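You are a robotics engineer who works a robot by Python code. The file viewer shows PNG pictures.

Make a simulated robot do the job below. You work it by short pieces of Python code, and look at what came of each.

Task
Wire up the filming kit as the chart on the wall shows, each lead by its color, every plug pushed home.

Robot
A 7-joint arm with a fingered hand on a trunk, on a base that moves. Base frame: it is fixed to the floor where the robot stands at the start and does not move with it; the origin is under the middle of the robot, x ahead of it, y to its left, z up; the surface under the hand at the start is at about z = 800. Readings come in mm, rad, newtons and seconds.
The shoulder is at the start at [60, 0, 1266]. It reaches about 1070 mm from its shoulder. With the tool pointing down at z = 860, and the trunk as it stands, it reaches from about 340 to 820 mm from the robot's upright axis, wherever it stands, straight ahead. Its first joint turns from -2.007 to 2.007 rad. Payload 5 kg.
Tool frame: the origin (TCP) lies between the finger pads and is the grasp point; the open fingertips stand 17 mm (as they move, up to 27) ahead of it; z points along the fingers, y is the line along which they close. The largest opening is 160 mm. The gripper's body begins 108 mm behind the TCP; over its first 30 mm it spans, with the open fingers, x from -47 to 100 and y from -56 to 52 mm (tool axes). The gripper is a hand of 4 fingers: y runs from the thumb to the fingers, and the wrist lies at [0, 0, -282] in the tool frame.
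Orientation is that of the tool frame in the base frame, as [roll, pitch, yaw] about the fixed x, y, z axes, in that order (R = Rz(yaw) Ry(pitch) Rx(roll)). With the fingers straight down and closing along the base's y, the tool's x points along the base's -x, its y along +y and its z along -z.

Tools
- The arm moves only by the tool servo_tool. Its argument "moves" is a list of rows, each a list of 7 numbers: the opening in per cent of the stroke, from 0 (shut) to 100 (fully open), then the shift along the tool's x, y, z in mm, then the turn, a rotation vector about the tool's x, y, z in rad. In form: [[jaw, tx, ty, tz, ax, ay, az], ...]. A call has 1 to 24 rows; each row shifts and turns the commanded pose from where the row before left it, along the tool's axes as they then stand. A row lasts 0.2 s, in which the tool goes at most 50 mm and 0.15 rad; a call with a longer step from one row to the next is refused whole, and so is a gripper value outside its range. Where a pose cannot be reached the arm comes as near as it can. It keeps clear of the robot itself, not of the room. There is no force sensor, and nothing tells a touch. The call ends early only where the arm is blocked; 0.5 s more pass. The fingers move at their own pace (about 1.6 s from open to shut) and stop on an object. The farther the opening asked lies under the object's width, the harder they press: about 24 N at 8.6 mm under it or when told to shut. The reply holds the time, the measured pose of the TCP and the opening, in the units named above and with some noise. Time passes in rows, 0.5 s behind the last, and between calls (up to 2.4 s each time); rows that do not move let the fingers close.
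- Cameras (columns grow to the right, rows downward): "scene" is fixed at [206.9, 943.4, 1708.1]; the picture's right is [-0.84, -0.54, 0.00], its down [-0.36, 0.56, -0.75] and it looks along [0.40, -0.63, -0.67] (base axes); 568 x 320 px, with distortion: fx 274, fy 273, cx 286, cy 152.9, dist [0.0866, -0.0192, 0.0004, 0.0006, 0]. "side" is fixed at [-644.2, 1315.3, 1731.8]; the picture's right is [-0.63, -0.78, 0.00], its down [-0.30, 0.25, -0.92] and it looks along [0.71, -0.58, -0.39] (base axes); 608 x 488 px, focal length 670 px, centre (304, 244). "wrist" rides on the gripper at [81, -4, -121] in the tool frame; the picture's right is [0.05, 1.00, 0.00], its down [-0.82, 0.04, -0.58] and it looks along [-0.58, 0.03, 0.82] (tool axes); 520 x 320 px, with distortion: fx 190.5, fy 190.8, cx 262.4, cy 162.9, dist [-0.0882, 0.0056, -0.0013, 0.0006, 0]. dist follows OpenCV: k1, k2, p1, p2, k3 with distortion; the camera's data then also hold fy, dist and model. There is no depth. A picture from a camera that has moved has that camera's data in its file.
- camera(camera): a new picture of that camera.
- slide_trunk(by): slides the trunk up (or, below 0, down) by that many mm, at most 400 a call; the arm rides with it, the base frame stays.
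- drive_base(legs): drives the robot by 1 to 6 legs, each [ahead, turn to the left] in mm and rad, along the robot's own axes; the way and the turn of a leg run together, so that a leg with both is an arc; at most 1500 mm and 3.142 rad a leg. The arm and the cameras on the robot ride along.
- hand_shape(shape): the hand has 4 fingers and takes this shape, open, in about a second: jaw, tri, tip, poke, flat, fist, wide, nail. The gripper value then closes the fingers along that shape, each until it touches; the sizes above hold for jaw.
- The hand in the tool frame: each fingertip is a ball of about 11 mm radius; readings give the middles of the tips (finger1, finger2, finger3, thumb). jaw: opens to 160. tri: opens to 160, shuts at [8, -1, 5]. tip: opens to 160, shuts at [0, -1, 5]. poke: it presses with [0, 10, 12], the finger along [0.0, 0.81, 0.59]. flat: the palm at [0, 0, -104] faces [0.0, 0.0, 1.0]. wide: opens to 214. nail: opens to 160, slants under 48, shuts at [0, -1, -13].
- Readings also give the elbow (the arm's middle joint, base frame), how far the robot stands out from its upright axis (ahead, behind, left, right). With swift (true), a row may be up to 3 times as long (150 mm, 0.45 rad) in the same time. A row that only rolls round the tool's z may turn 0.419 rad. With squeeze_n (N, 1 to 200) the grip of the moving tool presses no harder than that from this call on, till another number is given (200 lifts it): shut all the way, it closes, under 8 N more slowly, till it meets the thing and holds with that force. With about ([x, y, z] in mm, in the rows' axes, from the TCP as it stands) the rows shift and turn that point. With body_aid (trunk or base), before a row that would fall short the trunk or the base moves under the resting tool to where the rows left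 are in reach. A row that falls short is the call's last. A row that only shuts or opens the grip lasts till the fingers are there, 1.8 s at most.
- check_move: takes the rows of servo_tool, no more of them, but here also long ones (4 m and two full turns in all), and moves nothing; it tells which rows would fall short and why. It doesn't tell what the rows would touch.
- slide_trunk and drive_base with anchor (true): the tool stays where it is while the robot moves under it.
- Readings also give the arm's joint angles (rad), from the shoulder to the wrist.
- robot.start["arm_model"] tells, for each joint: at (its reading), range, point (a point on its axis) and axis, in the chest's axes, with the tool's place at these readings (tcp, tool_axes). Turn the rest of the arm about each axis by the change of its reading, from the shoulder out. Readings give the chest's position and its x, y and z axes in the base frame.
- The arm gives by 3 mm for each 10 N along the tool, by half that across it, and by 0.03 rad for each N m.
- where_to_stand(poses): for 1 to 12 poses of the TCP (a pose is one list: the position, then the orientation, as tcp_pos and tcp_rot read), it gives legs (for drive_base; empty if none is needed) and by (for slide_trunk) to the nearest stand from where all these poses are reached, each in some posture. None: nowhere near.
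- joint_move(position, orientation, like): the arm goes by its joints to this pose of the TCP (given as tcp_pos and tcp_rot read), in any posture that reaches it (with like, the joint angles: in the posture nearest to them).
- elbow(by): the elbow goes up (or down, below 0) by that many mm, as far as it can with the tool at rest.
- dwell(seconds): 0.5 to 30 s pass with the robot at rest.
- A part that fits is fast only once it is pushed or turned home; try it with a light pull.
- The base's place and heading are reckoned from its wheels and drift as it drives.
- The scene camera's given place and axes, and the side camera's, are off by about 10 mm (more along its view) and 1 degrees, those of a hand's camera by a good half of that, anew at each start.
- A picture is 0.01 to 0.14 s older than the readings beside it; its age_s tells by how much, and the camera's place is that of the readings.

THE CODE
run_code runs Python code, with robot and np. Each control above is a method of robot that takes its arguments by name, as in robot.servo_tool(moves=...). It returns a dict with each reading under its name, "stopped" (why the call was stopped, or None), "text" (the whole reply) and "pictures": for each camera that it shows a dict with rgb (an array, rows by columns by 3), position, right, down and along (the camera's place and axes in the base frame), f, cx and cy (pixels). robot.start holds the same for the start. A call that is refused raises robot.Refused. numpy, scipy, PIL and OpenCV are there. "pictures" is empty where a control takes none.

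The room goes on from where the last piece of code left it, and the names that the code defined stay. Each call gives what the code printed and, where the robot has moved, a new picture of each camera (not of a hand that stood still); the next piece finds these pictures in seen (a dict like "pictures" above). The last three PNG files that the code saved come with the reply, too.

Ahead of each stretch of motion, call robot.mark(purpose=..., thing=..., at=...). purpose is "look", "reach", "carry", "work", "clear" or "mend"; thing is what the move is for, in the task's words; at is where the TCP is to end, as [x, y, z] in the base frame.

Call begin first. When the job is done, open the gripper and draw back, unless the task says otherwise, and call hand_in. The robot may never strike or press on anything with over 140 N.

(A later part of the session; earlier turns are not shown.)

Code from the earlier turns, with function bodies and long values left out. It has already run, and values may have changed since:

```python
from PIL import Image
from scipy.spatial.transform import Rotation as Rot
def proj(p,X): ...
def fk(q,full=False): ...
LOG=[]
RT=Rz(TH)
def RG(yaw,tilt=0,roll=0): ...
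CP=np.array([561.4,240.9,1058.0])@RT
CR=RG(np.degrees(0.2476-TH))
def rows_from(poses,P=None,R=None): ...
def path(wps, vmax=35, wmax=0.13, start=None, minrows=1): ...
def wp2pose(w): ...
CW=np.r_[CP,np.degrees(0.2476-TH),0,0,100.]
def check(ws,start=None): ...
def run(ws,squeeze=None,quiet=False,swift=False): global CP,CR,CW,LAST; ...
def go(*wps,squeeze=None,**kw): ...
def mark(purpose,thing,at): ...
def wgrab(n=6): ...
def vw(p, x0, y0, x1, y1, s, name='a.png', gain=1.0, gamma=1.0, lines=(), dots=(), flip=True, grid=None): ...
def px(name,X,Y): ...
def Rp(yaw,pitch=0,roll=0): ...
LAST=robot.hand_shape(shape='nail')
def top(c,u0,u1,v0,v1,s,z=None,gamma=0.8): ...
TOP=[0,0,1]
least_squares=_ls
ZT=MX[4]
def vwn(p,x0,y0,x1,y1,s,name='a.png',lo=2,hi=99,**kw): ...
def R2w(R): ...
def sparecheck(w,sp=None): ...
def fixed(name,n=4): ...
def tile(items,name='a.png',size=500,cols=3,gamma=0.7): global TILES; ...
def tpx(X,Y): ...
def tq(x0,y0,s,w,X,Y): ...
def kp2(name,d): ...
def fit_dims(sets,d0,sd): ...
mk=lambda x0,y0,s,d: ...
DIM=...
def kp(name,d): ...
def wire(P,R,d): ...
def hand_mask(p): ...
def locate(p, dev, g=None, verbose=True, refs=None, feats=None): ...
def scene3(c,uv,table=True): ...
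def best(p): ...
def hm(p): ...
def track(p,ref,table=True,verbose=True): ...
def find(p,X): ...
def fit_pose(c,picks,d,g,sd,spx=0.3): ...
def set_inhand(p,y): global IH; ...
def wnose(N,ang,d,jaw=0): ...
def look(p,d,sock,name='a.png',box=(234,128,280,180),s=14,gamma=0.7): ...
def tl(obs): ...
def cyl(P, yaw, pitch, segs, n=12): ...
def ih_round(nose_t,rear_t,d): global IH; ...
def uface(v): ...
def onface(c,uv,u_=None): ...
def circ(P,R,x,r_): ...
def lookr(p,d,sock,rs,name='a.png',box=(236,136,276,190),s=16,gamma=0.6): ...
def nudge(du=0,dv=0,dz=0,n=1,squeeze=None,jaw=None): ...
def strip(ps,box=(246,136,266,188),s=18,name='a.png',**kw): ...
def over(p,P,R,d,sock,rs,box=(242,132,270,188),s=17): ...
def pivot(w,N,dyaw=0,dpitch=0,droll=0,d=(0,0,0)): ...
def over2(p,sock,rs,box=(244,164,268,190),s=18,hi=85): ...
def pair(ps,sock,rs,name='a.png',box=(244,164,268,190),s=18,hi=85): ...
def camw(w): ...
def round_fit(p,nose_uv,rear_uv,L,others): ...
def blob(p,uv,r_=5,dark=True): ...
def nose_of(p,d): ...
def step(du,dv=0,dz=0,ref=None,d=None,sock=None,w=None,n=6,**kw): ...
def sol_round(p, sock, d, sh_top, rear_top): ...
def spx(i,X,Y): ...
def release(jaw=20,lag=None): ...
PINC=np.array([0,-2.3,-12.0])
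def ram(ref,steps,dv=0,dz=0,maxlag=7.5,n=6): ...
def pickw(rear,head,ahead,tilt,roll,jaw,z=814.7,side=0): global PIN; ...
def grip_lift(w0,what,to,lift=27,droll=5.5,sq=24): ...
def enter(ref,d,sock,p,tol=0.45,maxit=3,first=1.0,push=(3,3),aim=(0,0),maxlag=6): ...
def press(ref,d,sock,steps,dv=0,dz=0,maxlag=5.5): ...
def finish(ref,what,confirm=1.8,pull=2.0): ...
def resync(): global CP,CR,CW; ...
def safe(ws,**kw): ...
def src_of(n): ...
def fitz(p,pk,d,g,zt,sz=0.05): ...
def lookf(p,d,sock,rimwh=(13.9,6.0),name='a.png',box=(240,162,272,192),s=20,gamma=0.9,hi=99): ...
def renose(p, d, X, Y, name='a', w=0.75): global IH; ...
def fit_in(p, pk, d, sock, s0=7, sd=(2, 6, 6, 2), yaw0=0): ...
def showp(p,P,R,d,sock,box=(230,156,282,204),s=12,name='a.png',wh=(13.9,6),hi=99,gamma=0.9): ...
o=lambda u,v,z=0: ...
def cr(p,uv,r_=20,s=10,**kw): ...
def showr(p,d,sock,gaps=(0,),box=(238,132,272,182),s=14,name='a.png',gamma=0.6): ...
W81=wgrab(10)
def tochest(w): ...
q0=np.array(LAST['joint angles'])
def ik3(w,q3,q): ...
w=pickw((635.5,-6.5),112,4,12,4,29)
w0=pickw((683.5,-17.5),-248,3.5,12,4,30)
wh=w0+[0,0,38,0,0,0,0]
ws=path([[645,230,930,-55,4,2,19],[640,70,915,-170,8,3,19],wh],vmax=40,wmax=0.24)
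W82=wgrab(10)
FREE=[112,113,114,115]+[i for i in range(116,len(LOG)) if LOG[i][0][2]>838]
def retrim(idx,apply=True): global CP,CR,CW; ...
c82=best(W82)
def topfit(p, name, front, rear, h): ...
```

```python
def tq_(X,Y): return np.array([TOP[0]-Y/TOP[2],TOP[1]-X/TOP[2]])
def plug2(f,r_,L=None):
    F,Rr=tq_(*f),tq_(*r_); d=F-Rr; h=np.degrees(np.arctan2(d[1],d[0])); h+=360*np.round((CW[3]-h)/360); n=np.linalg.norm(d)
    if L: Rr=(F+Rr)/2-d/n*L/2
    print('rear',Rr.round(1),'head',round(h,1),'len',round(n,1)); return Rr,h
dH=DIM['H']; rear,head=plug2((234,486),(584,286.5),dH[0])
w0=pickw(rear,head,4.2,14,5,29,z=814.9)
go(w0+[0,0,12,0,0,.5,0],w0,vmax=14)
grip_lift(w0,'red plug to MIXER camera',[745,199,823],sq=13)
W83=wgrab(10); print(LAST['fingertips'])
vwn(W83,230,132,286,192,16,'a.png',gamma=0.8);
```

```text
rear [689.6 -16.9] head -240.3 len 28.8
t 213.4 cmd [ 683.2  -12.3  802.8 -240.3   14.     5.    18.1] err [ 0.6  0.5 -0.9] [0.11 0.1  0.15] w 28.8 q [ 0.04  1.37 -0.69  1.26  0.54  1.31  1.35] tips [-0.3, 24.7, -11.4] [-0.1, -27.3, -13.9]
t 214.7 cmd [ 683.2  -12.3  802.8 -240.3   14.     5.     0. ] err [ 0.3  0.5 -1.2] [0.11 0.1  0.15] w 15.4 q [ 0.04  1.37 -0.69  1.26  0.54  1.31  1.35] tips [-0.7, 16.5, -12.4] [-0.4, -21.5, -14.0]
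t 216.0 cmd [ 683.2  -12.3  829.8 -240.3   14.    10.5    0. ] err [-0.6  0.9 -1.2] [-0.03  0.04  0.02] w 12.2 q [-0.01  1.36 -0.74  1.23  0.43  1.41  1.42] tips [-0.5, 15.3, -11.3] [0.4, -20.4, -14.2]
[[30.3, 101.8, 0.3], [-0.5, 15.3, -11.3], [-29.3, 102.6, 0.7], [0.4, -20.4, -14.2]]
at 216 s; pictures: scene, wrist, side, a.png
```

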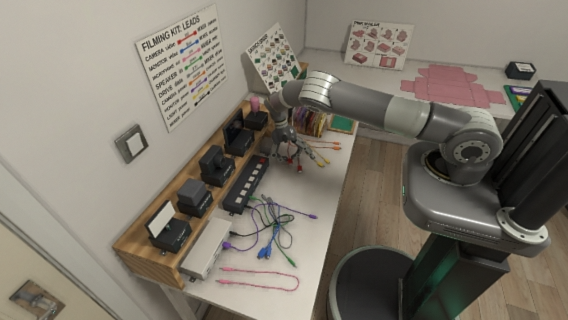

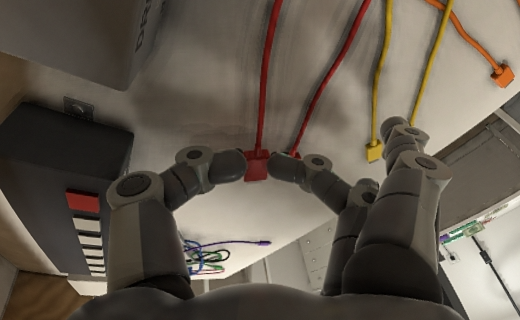

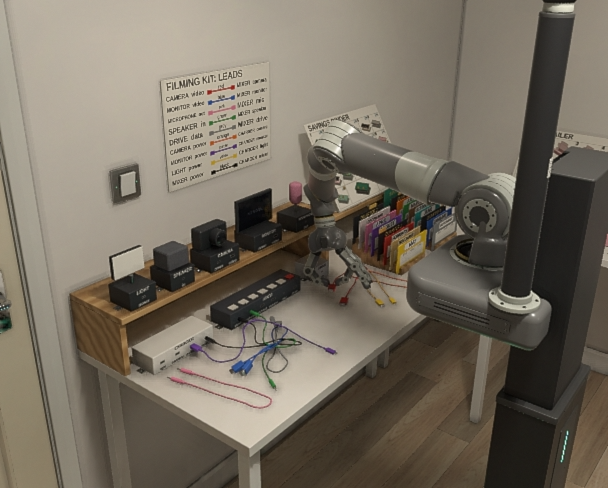

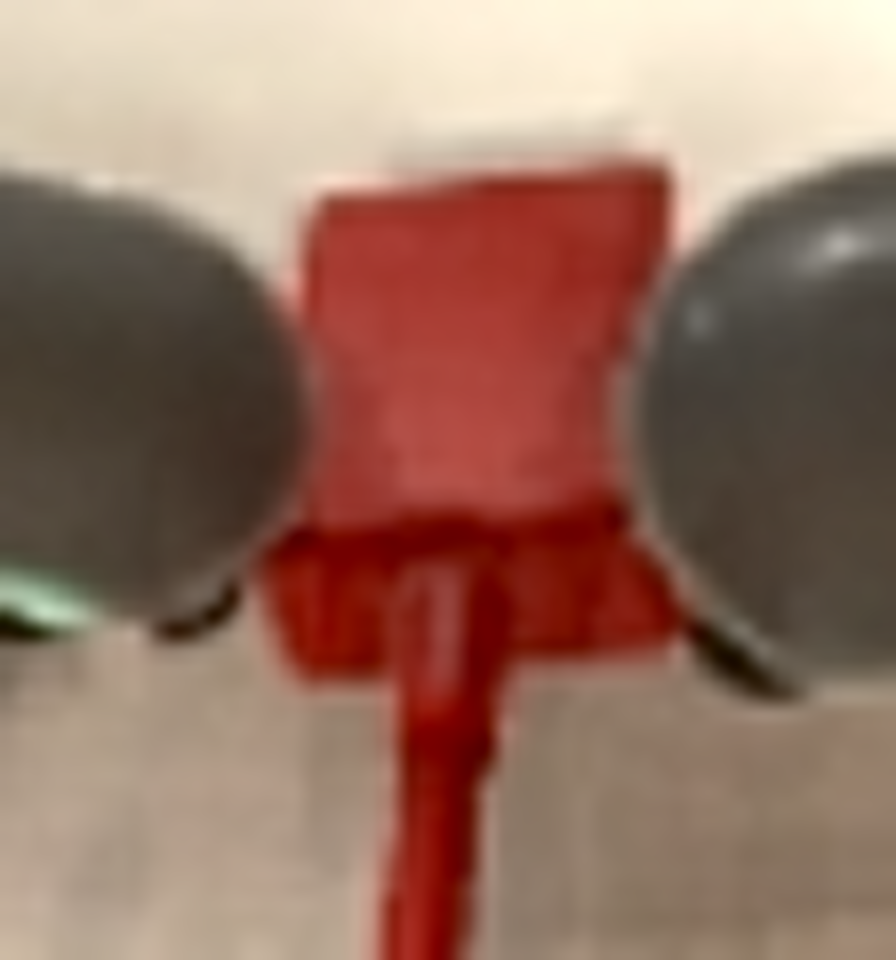

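```python
pk={k:px('a',*v) for k,v in dict(flt=(306,201),frt=(672,160),rlt=(256,546),rlb=(296,693),rrb=(690,652)).items()}
TP,TR=(best(W83),W83['TP'],W83['TR'])[1:]
for zt in (0,2.5,5,7.5):
    y83=fitz(W83,pk,dH,np.r_[TP+TR@[-22,-2,zt],-240,0,0],zt)
    print('   axis z at nails',(IH[0]-IH[1][:,0]*IH[0][0]/IH[1][0,0]).round(1),'rear',(IH[0]-IH[1][:,0]*dH[0]).round(1))
y83=fitz(W83,pk,dH,np.r_[TP+TR@[-22,-2,5],-240,0,0],5)
c=best(W83); vwn(W83,230,132,286,192,16,'a.png',gamma=0.8,lines=[(proj(c,l),(0,255,0)) for l in wire(y83[:3],Rp(*y83[3:]),dH)]);
D=fixed('side',6); vwn(D,310,260,390,320,12,'b.png',flip=False);
```

```text
IH [-20.86  -3.6    0.  ] hand ang [-359.1   15.8   12. ] cost 1.7 fat -0.41
   axis z at nails [ 0.  -3.3 -5.8] rear [ 7.2 -3.1 -7.9]
IH [-23.01  -3.61   2.5 ] hand ang [-359.1   14.6   11.9] cost 2.4 fat 0.03
   axis z at nails [ 0.  -3.3 -3.4] rear [ 5.2 -3.2 -4.7]
IH [-25.15  -3.63   5.  ] hand ang [-359.1   13.3   11.9] cost 4.5 fat 0.48
   axis z at nails [ 0.  -3.2 -0.9] rear [ 3.2 -3.2 -1.6]
IH [-27.29  -3.65   7.5 ] hand ang [-359.1   12.    11.9] cost 7.9 fat 0.92
   axis z at nails [ 0.  -3.2  1.8] rear [ 1.2 -3.2  1.5]
IH [-25.15  -3.63   5.  ] hand ang [-359.1   13.3   11.9] cost 4.5 fat 0.48
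at 216 s; pictures: a.png, b.png
```

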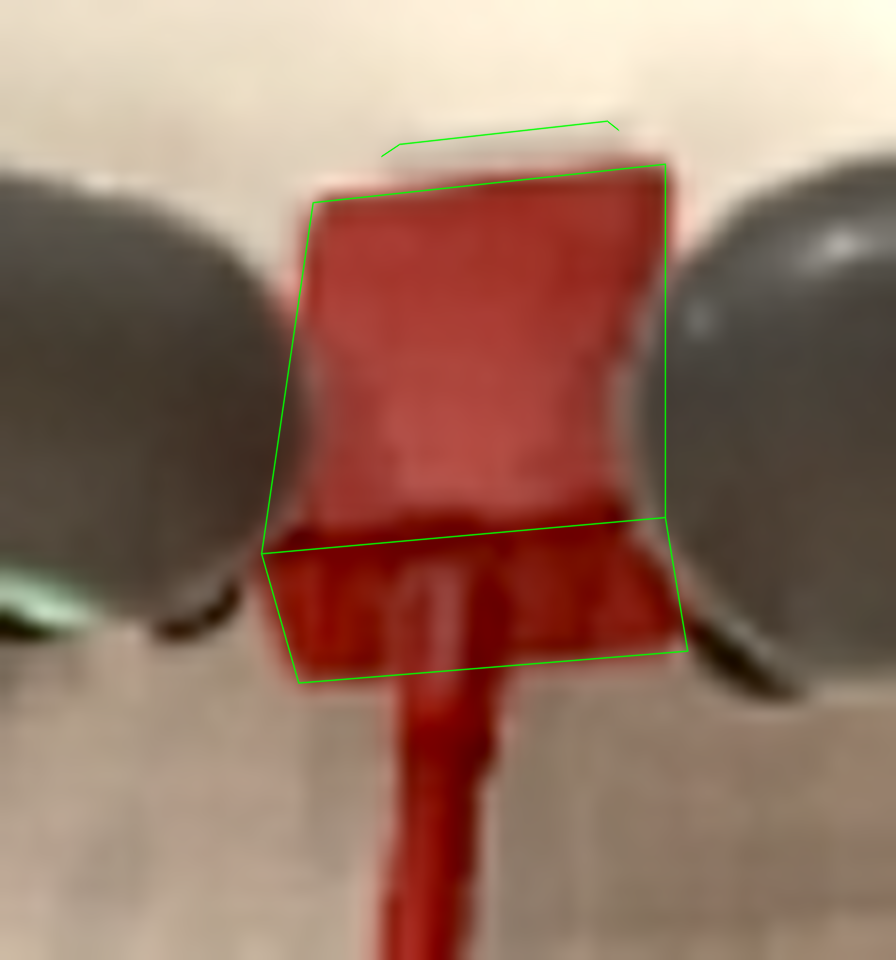

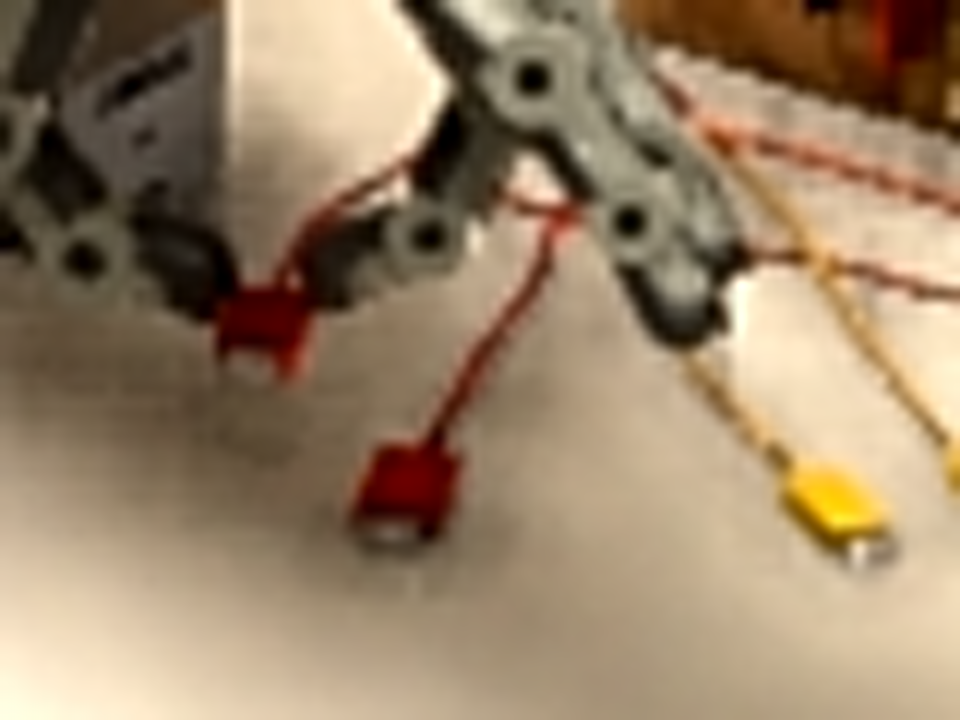

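```python
y83=fitz(W83,pk,dH,np.r_[TP+TR@[-22,-2,2],-240,0,0],2.0)
ws=path([[665,10,885,-222,14,11,0],[645,70,960,-130,14,11,0]],vmax=30,wmax=0.2); print(len(ws))
print(check(ws)[:100])
run(ws,swift=True)
W84=wgrab(6); D=fixed('side',4); S=fixed('scene',4)
vw(W84,60,0,460,260,3,'a.png',gamma=0.8); vw(D,270,240,430,340,7,'b.png',flip=False,gamma=0.8); print(LAST['fingertips'])
```

```text
IH [-22.58  -3.61   2.  ] hand ang [-359.1   14.8   12. ] cost 2.2 fat -0.06
12
every row is in reach
fingertips at the last pose, as now bent (base frame): [[716.0, 195.0, 970.0],
t 218.9 cmd [ 645.   70.  960. -130.   14.   11.    0.] err [ 1.1  0.2 -1.2] [0.15 0.02 0.19] w 11.2 q [-0.35  0.76 -0.57  1.94 -0.01  0.61  0.37] tips [-0.5, 15.3, -11.3] [-0.2, -21.7, -13.0]
[[29.6, 94.6, 4.0], [-0.5, 15.3, -11.3], [-30.5, 96.4, 4.5], [-0.2, -21.7, -13.0]]
at 220 s; pictures: scene, wrist, side, a.png, b.png
```

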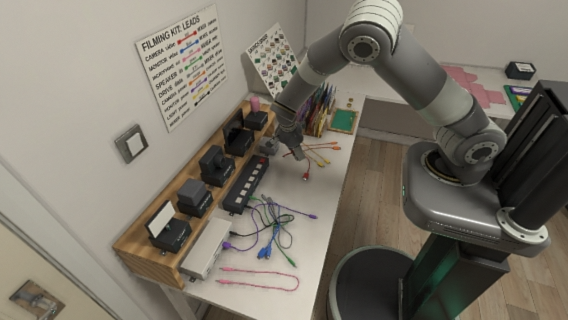

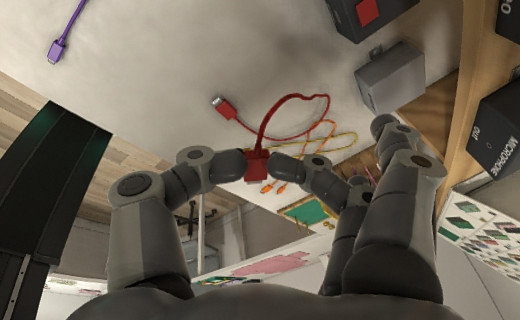

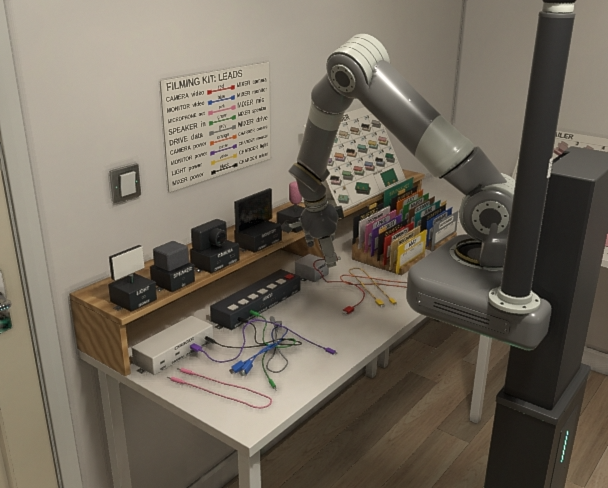

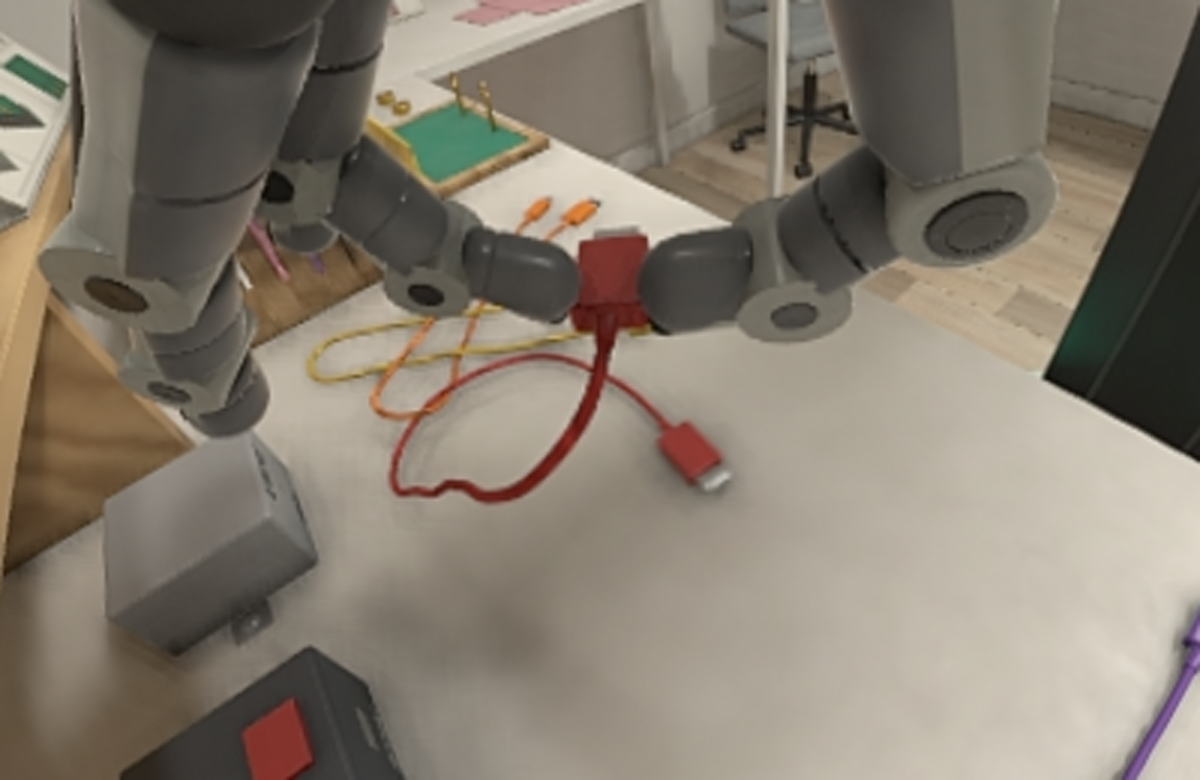

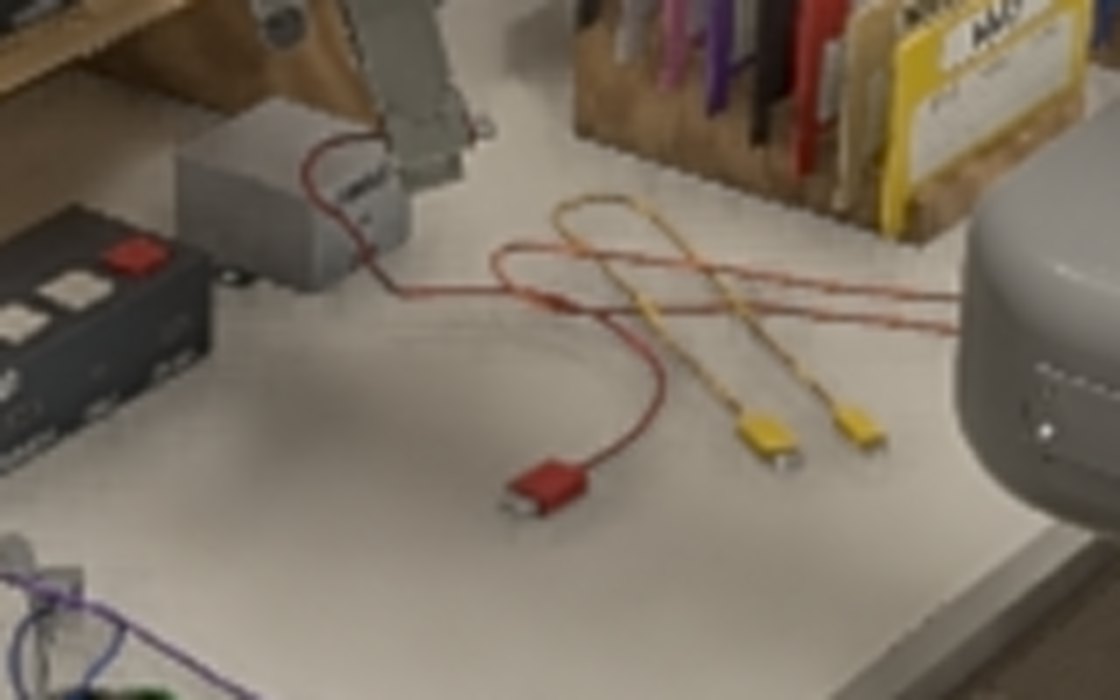

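```python
W84=wgrab(12); vwn(W84,270,85,365,175,12,'a.png',gamma=0.9)
c84=best(W84); Image.fromarray(top(c84,470,790,-270,60,3)).save('b.png')
S=fixed('scene',8); vwn(S,270,130,340,190,14,'c.png',flip=False);
```

```text
at 220 s; pictures: a.png, b.png, c.png
```

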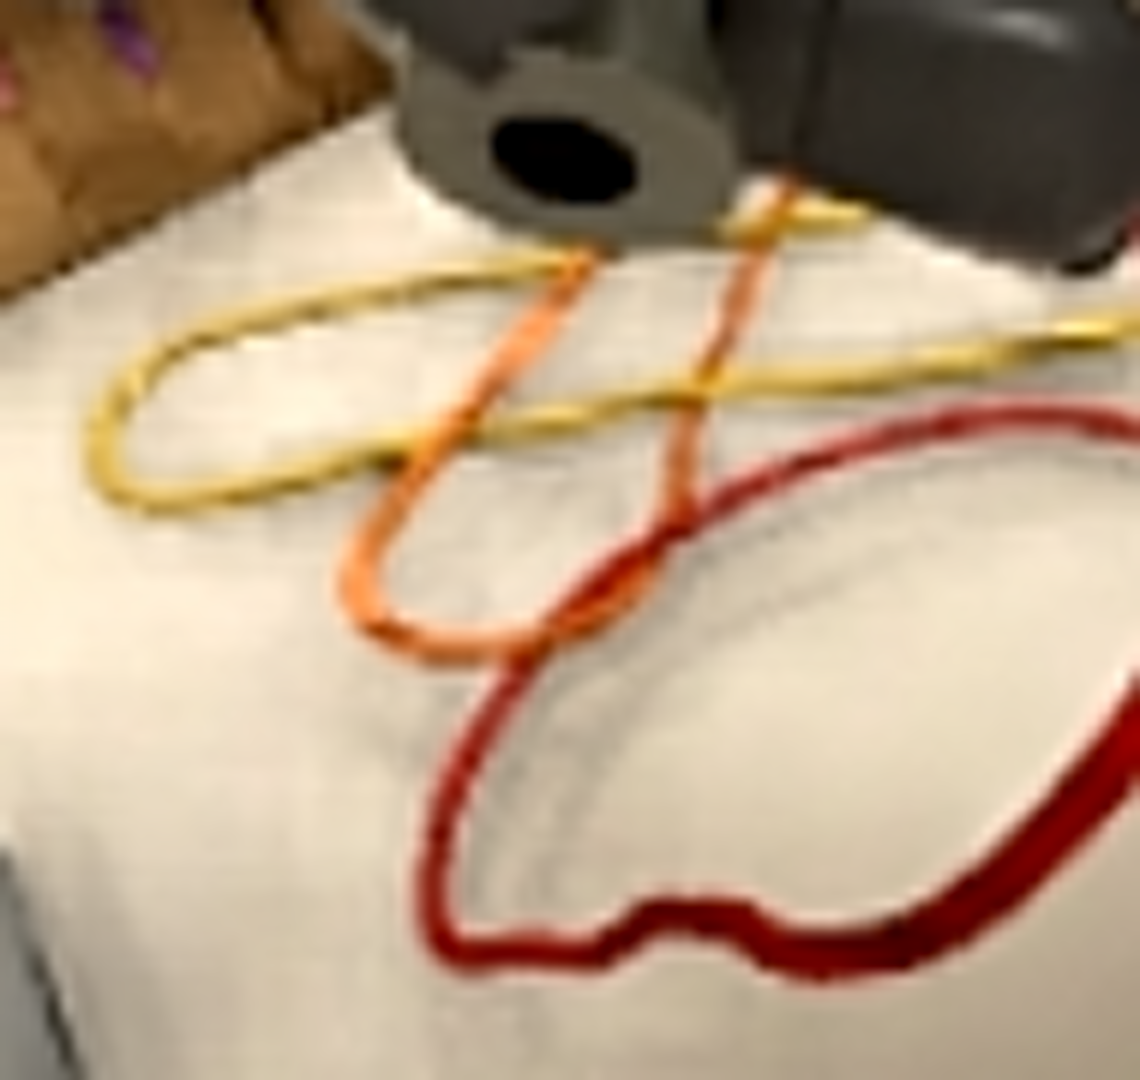

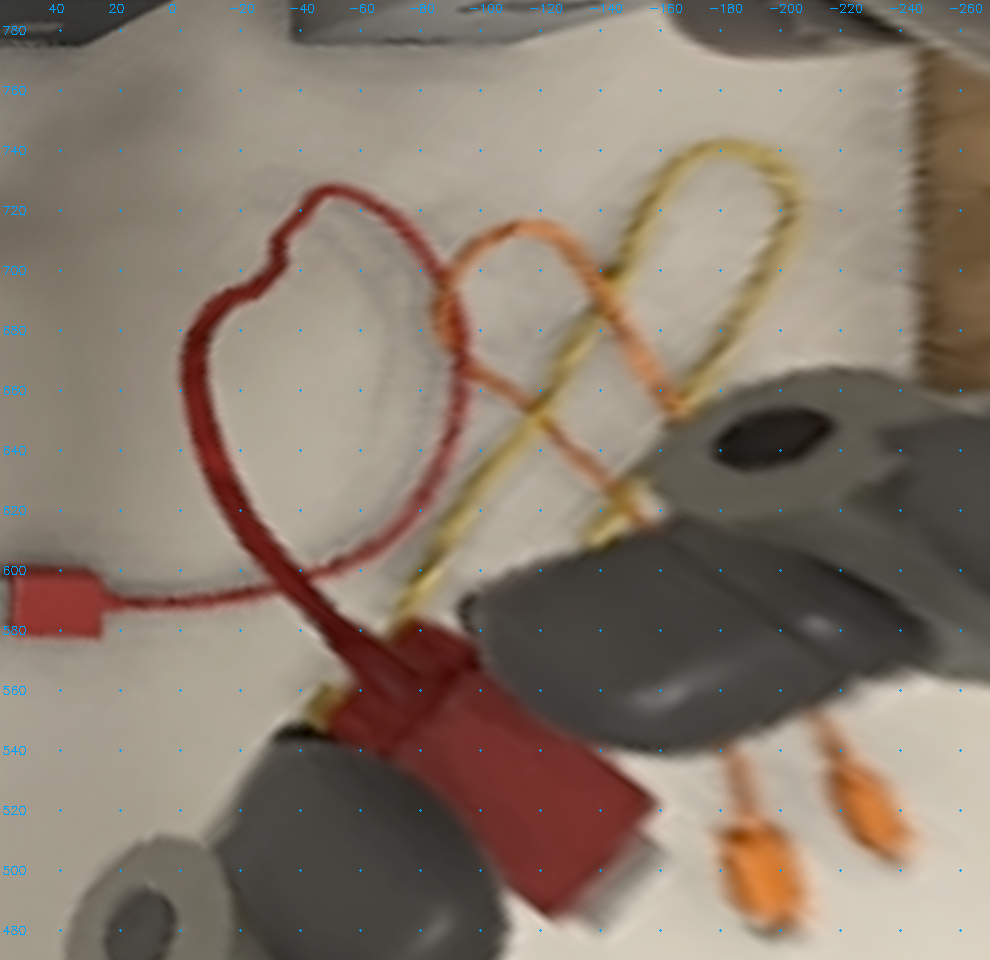

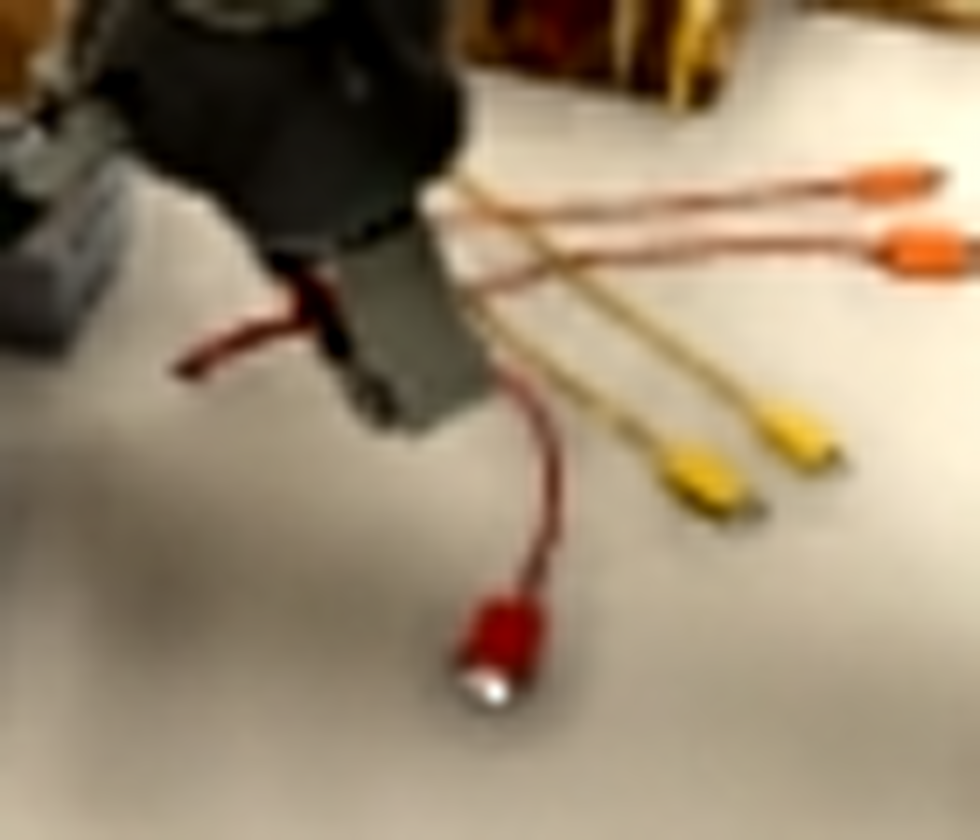

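```python
ws=path([[655,20,1050,-95,13,11,0],[695,-45,1190,-45,12,11,0],[718,-65,1290,-15,12,11,0]],vmax=30,wmax=0.14); print(len(ws))
safe(ws)
W85=wgrab(4); D=fixed('side',4); S=fixed('scene',4)
vw(W85,120,0,400,200,4,'a.png',gamma=0.8); vw(D,270,160,430,340,5.5,'b.png',flip=False,gamma=0.8); vwn(S,260,90,350,200,9,'c.png',flip=False);
```

```text
16
t 223.3 cmd [ 718.  -65. 1290.  -15.   12.   11.    0.] err [ 2.2 -0.6 -0.6] [ 0.32 -0.01  0.05] w 11.1 q [ 0.66  0.43  0.12  1.36 -0.21  1.44 -2.29] tips [-0.5, 15.3, -11.3] [-0.2, -21.7, -13.0]
at 224 s; pictures: scene, wrist, side, a.png, b.png, c.png
```

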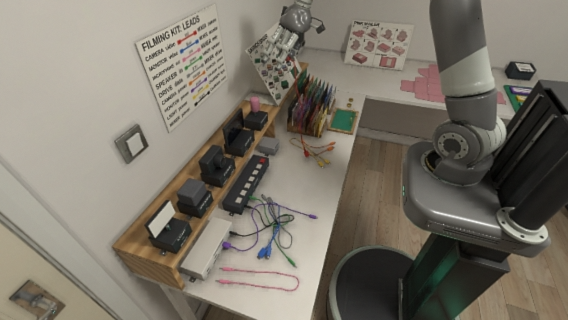

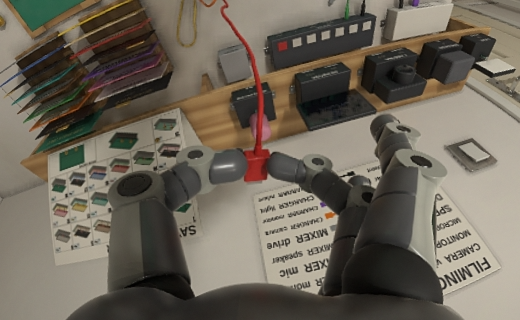

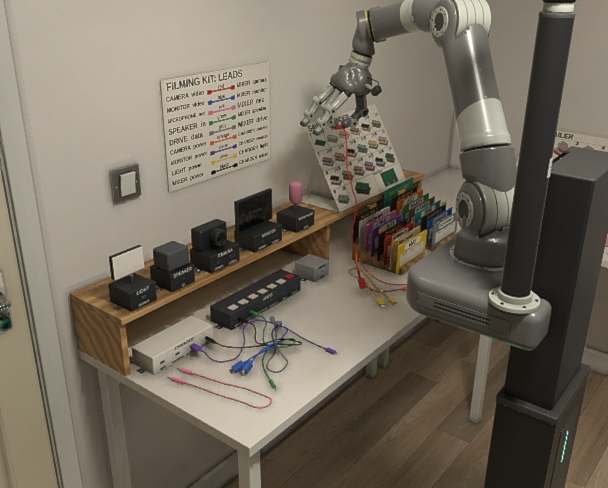

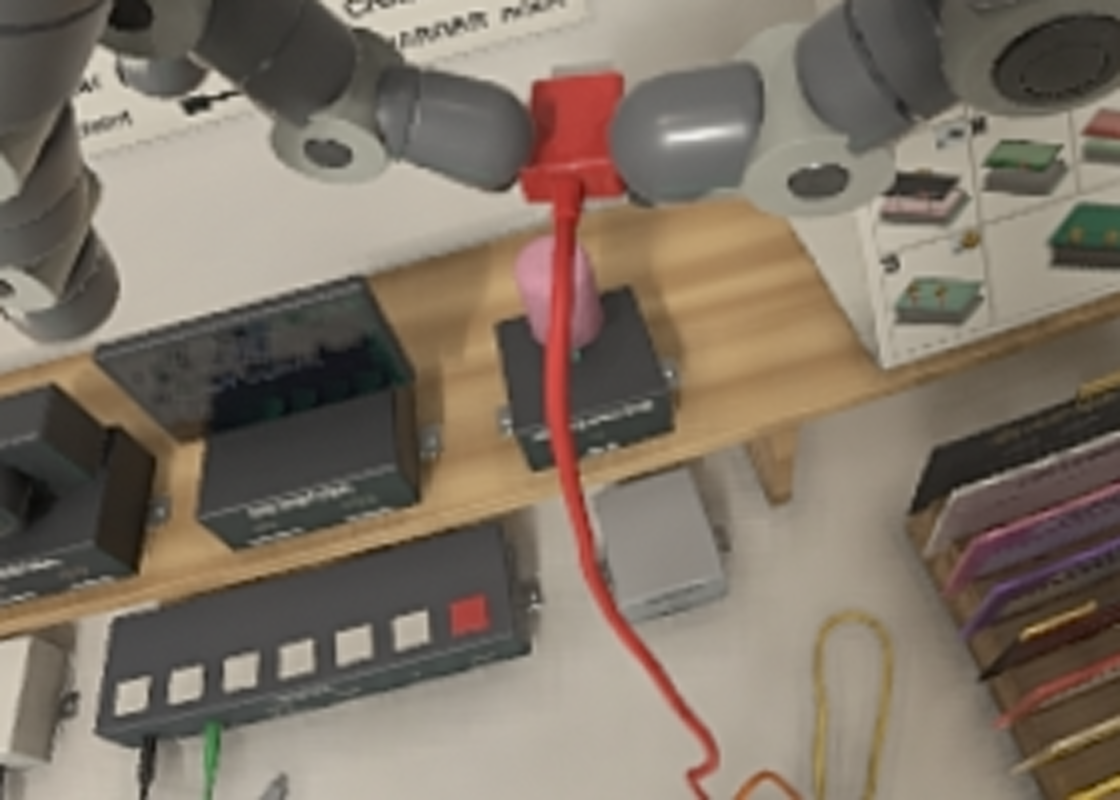

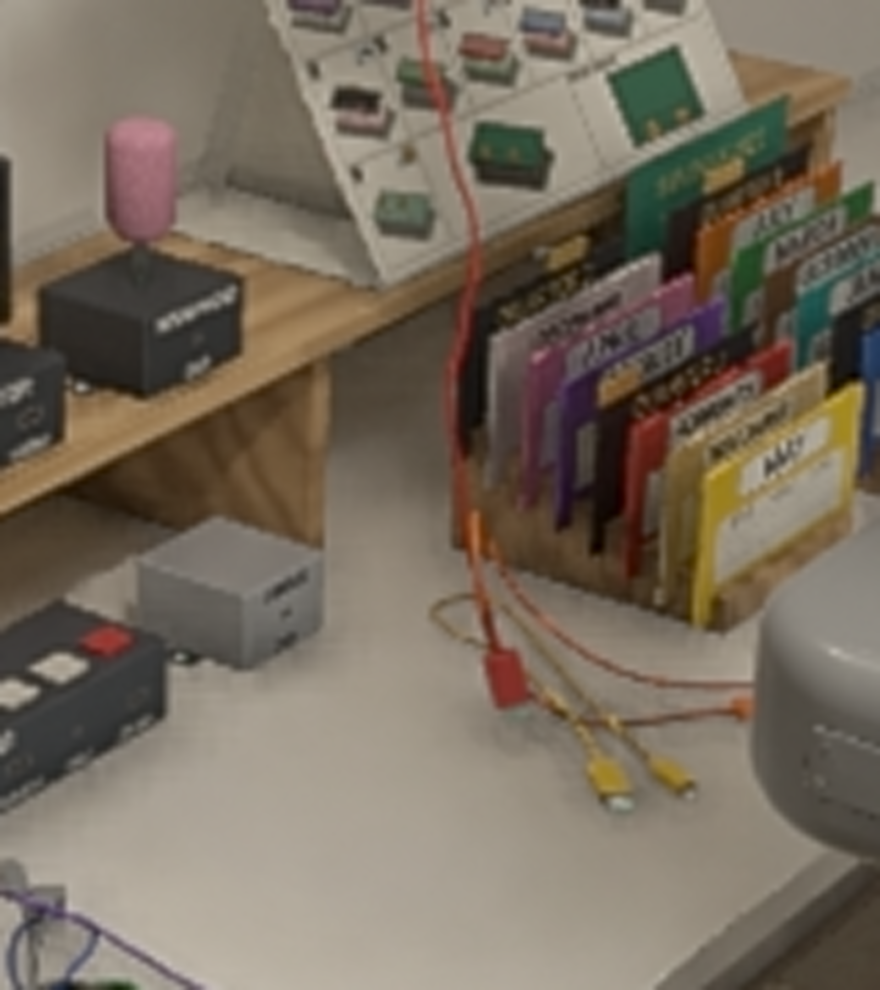

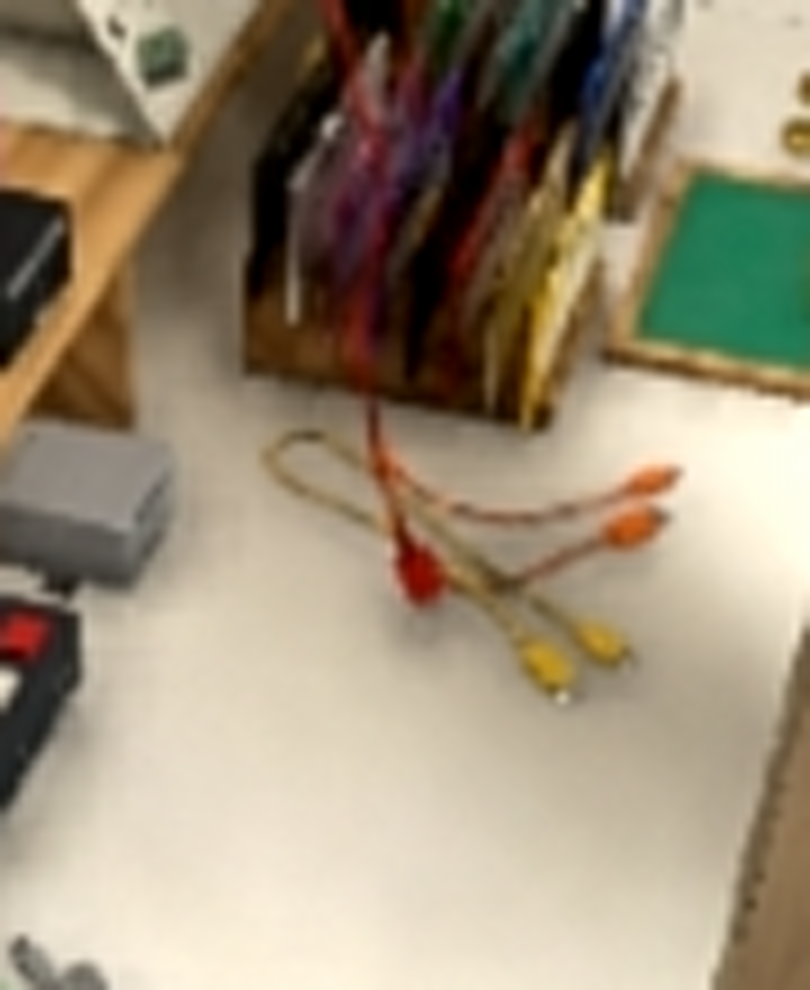

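```python
W85=wgrab(10); D=fixed('side',12); S=fixed('scene',12)
vwn(W85,170,0,250,50,14,'a.png',gamma=0.9); vwn(D,340,235,400,305,15,'b.png',flip=False,gamma=0.9); vwn(S,285,125,330,170,20,'c.png',flip=False);
```

```text
at 224 s; pictures: a.png, b.png, c.png
```

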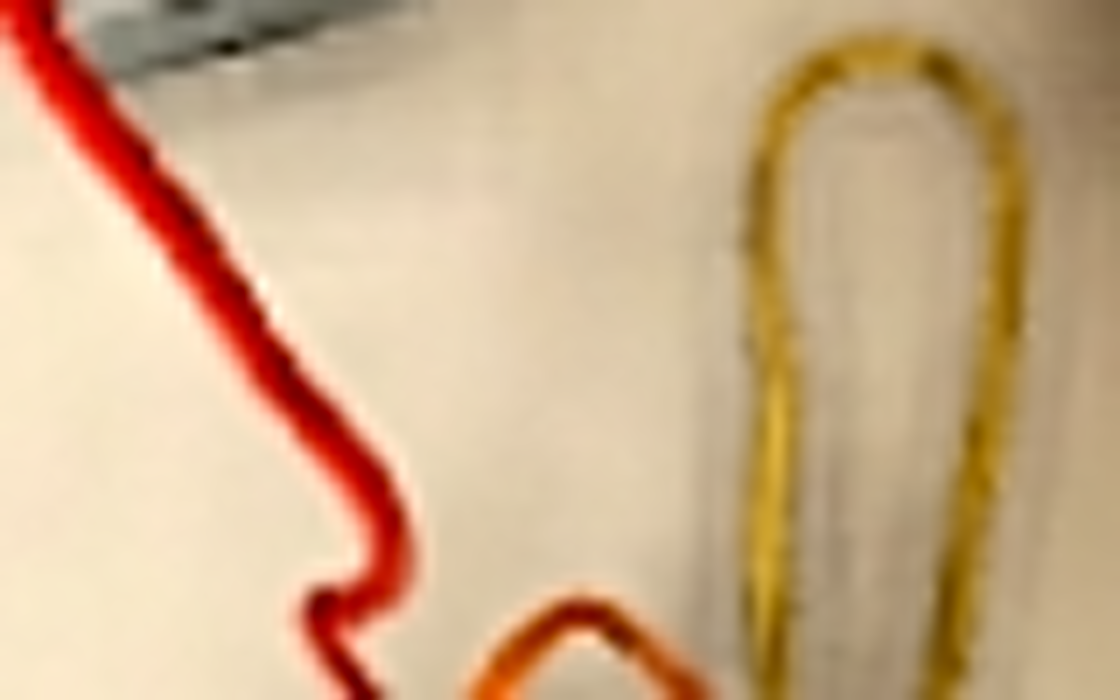

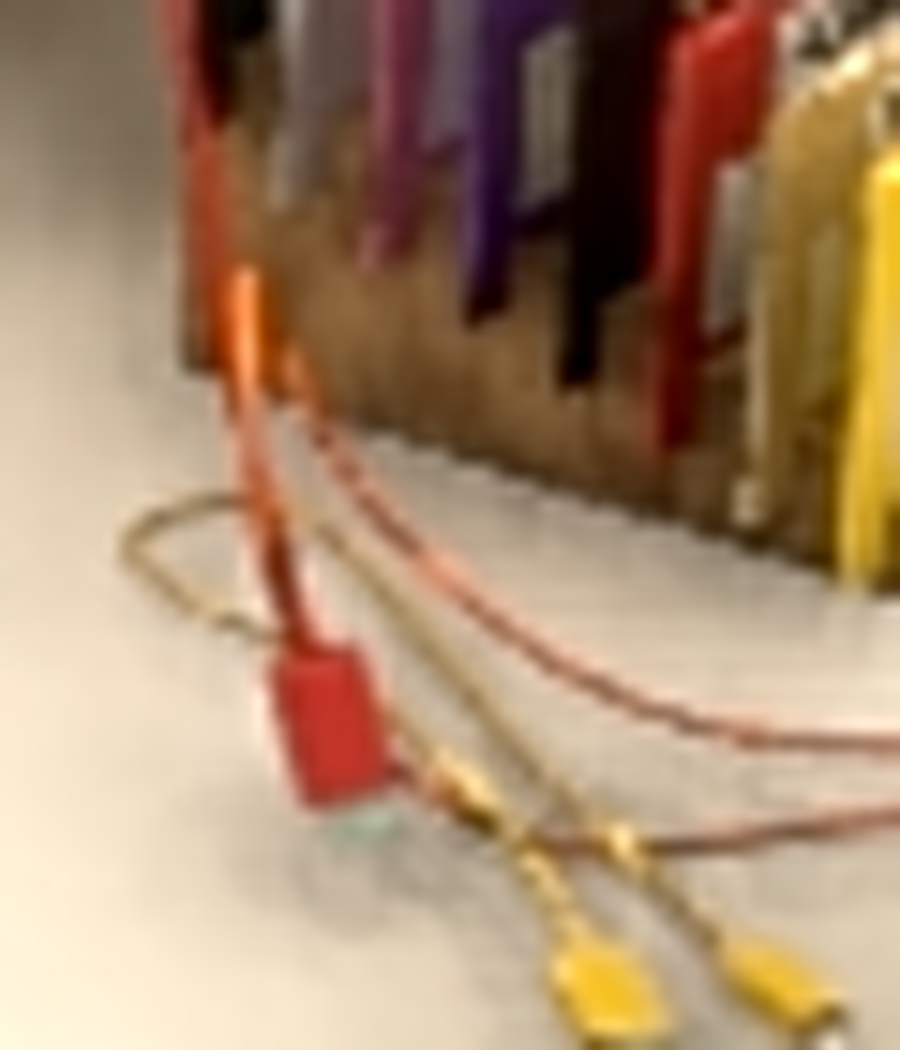

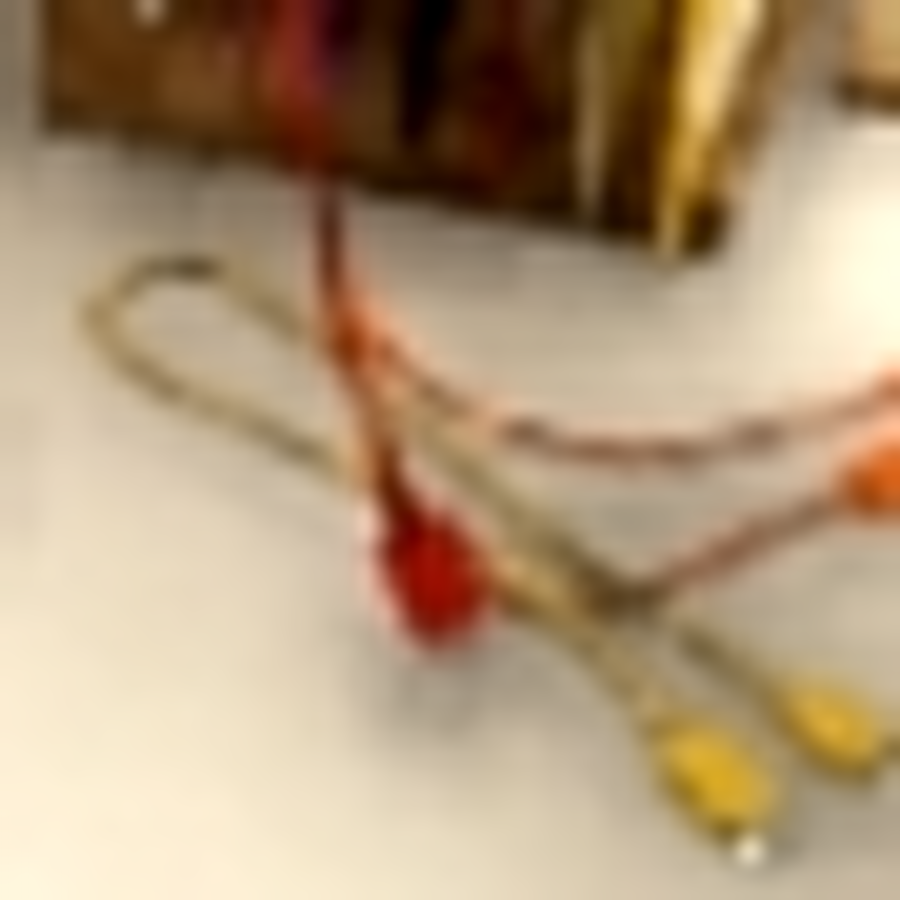

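```python
ws=path([[712,-62,1400,-8,12,11,0]],vmax=30,wmax=0.14); print(len(ws))
safe(ws)
D=fixed('side',4); S=fixed('scene',4)
vw(D,290,190,430,330,6.5,'b.png',flip=False,gamma=0.8); vwn(S,260,90,350,190,9,'c.png',flip=False);
```

```text
5
t 225.0 cmd [ 712.  -62. 1400.   -8.   12.   11.    0.] err [ 0.3 -0.1 -0.6] [0.23 0.16 0.08] w 11.1 q [ 0.67  0.44  0.14  1.05 -0.39  1.85 -2.52] tips [-0.5, 15.3, -11.3] [-0.2, -21.7, -13.0]
at 226 s; pictures: scene, wrist, side, b.png, c.png
```

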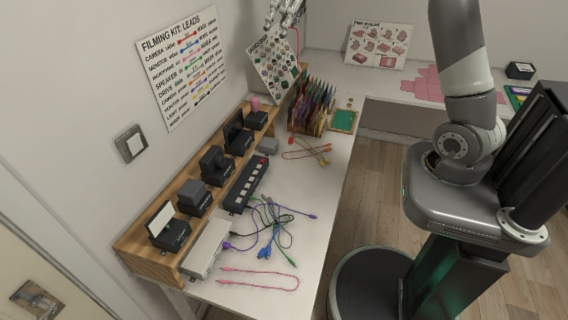

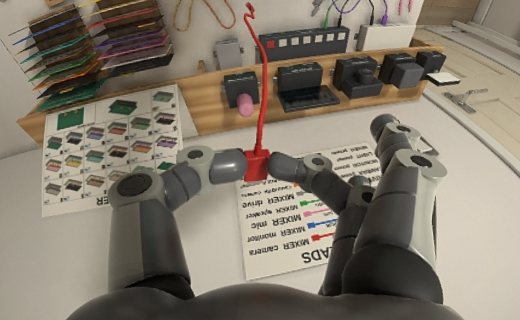

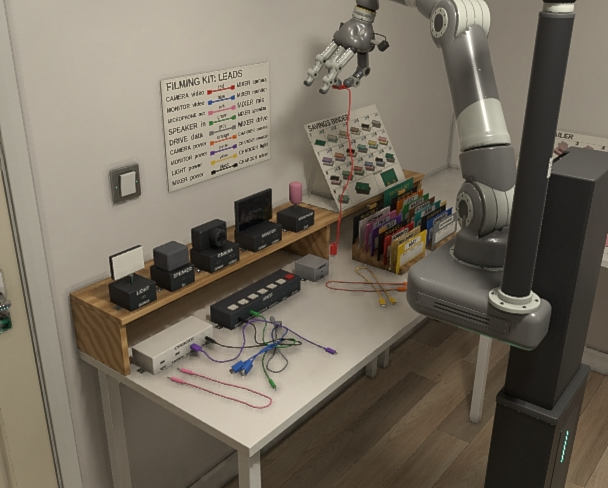

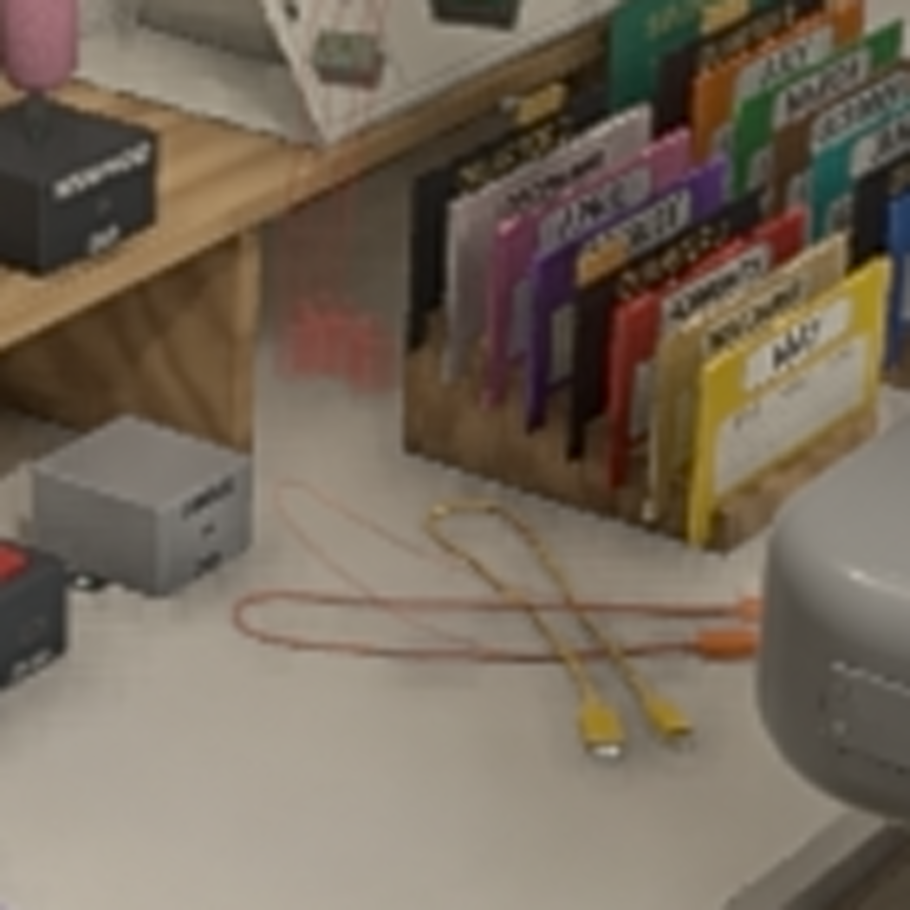

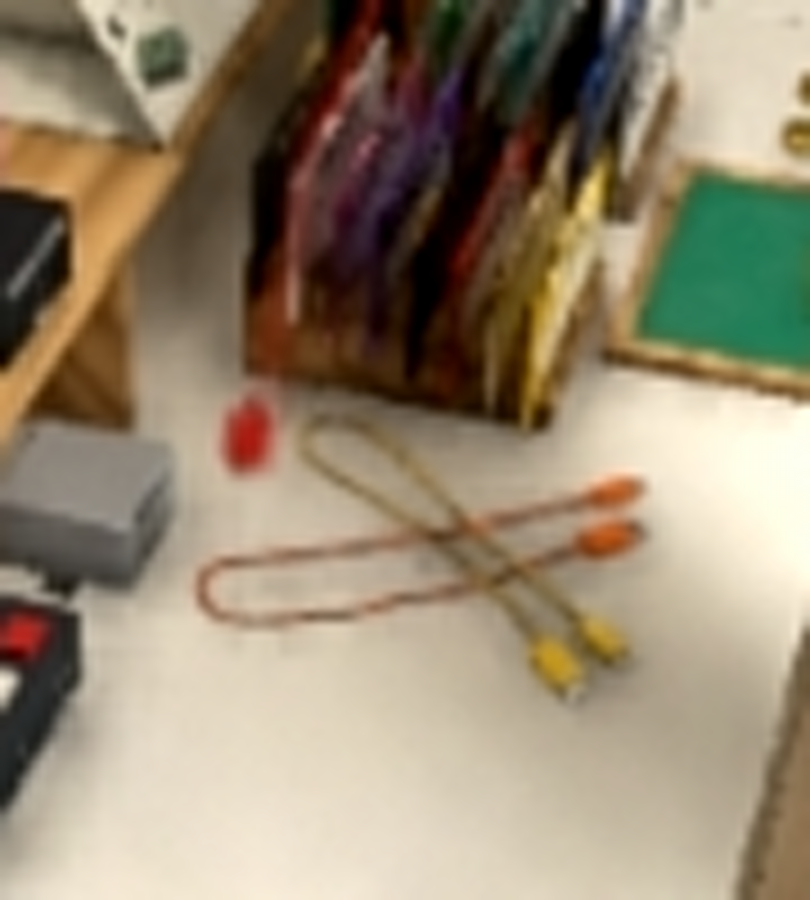

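```python
W86=wgrab(10); c=best(W86); vwn(W86,230,132,286,192,16,'c.png',gamma=0.8,lines=[(proj(c,l),(0,255,0)) for l in wire(W86['TP']+W86['TR']@IH[0],W86['TR']@IH[1],dH)])
SKr=np.array([774.2,199.8,825.3])
wend=wnose(SKr+[-14,-1.7,0],[6.5,0,0],dH); print(wend.round(1),sparecheck(wend))
B_=[[714,40,1345,0,13,11,0],[712,62,1290,2,13,11,0],[660,66,1235,3,13,11,0],[562,86,1120,4,14,11,0],[545,140,1030,5,14,11.5,0],[603,188,930,6,14.5,12,0],[695,196,848,7,14.8,12,0],wend]
ws=path(B_,vmax=34); print(len(ws))
safe(ws)
W87=wgrab(14); c87=best(W87)
vwn(W87,230,132,286,200,14,'a.png',gamma=0.7)
D=fixed('side',3); vw(D,200,250,420,400,5,'b.png',flip=False,gamma=0.8);
```

```text
[728.3 198.5 822.3   7.4  14.8  12.    0. ] [array([746.6, 295.2, 845.6]), array([688.7, 289. , 830.7])]
25
t 232.1 cmd [ 558.6   90.1 1108.8    4.1   14.    11.     0. ] err [-0.1 -2.  -1.5] [ 0.15 -0.24  0.17] w 11.1 q [ 0.7   0.15  0.22  2.27  0.24  0.75 -2.62] tips [-0.5, 15.3, -11.3] [-0.2, -21.7, -13.0]
t 234.9 cmd [728.3 198.5 822.3   7.4  14.8  12.    0. ] err [ 0.2  1.1 -0.6] [0.33 0.08 0.28] w 11.1 q [ 0.32  1.02  0.19  1.78  0.55  0.24 -2.54] tips [-0.5, 15.3, -11.3] [-0.2, -21.7, -13.0]
at 235 s; pictures: scene, wrist, side, c.png, a.png, b.png
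```

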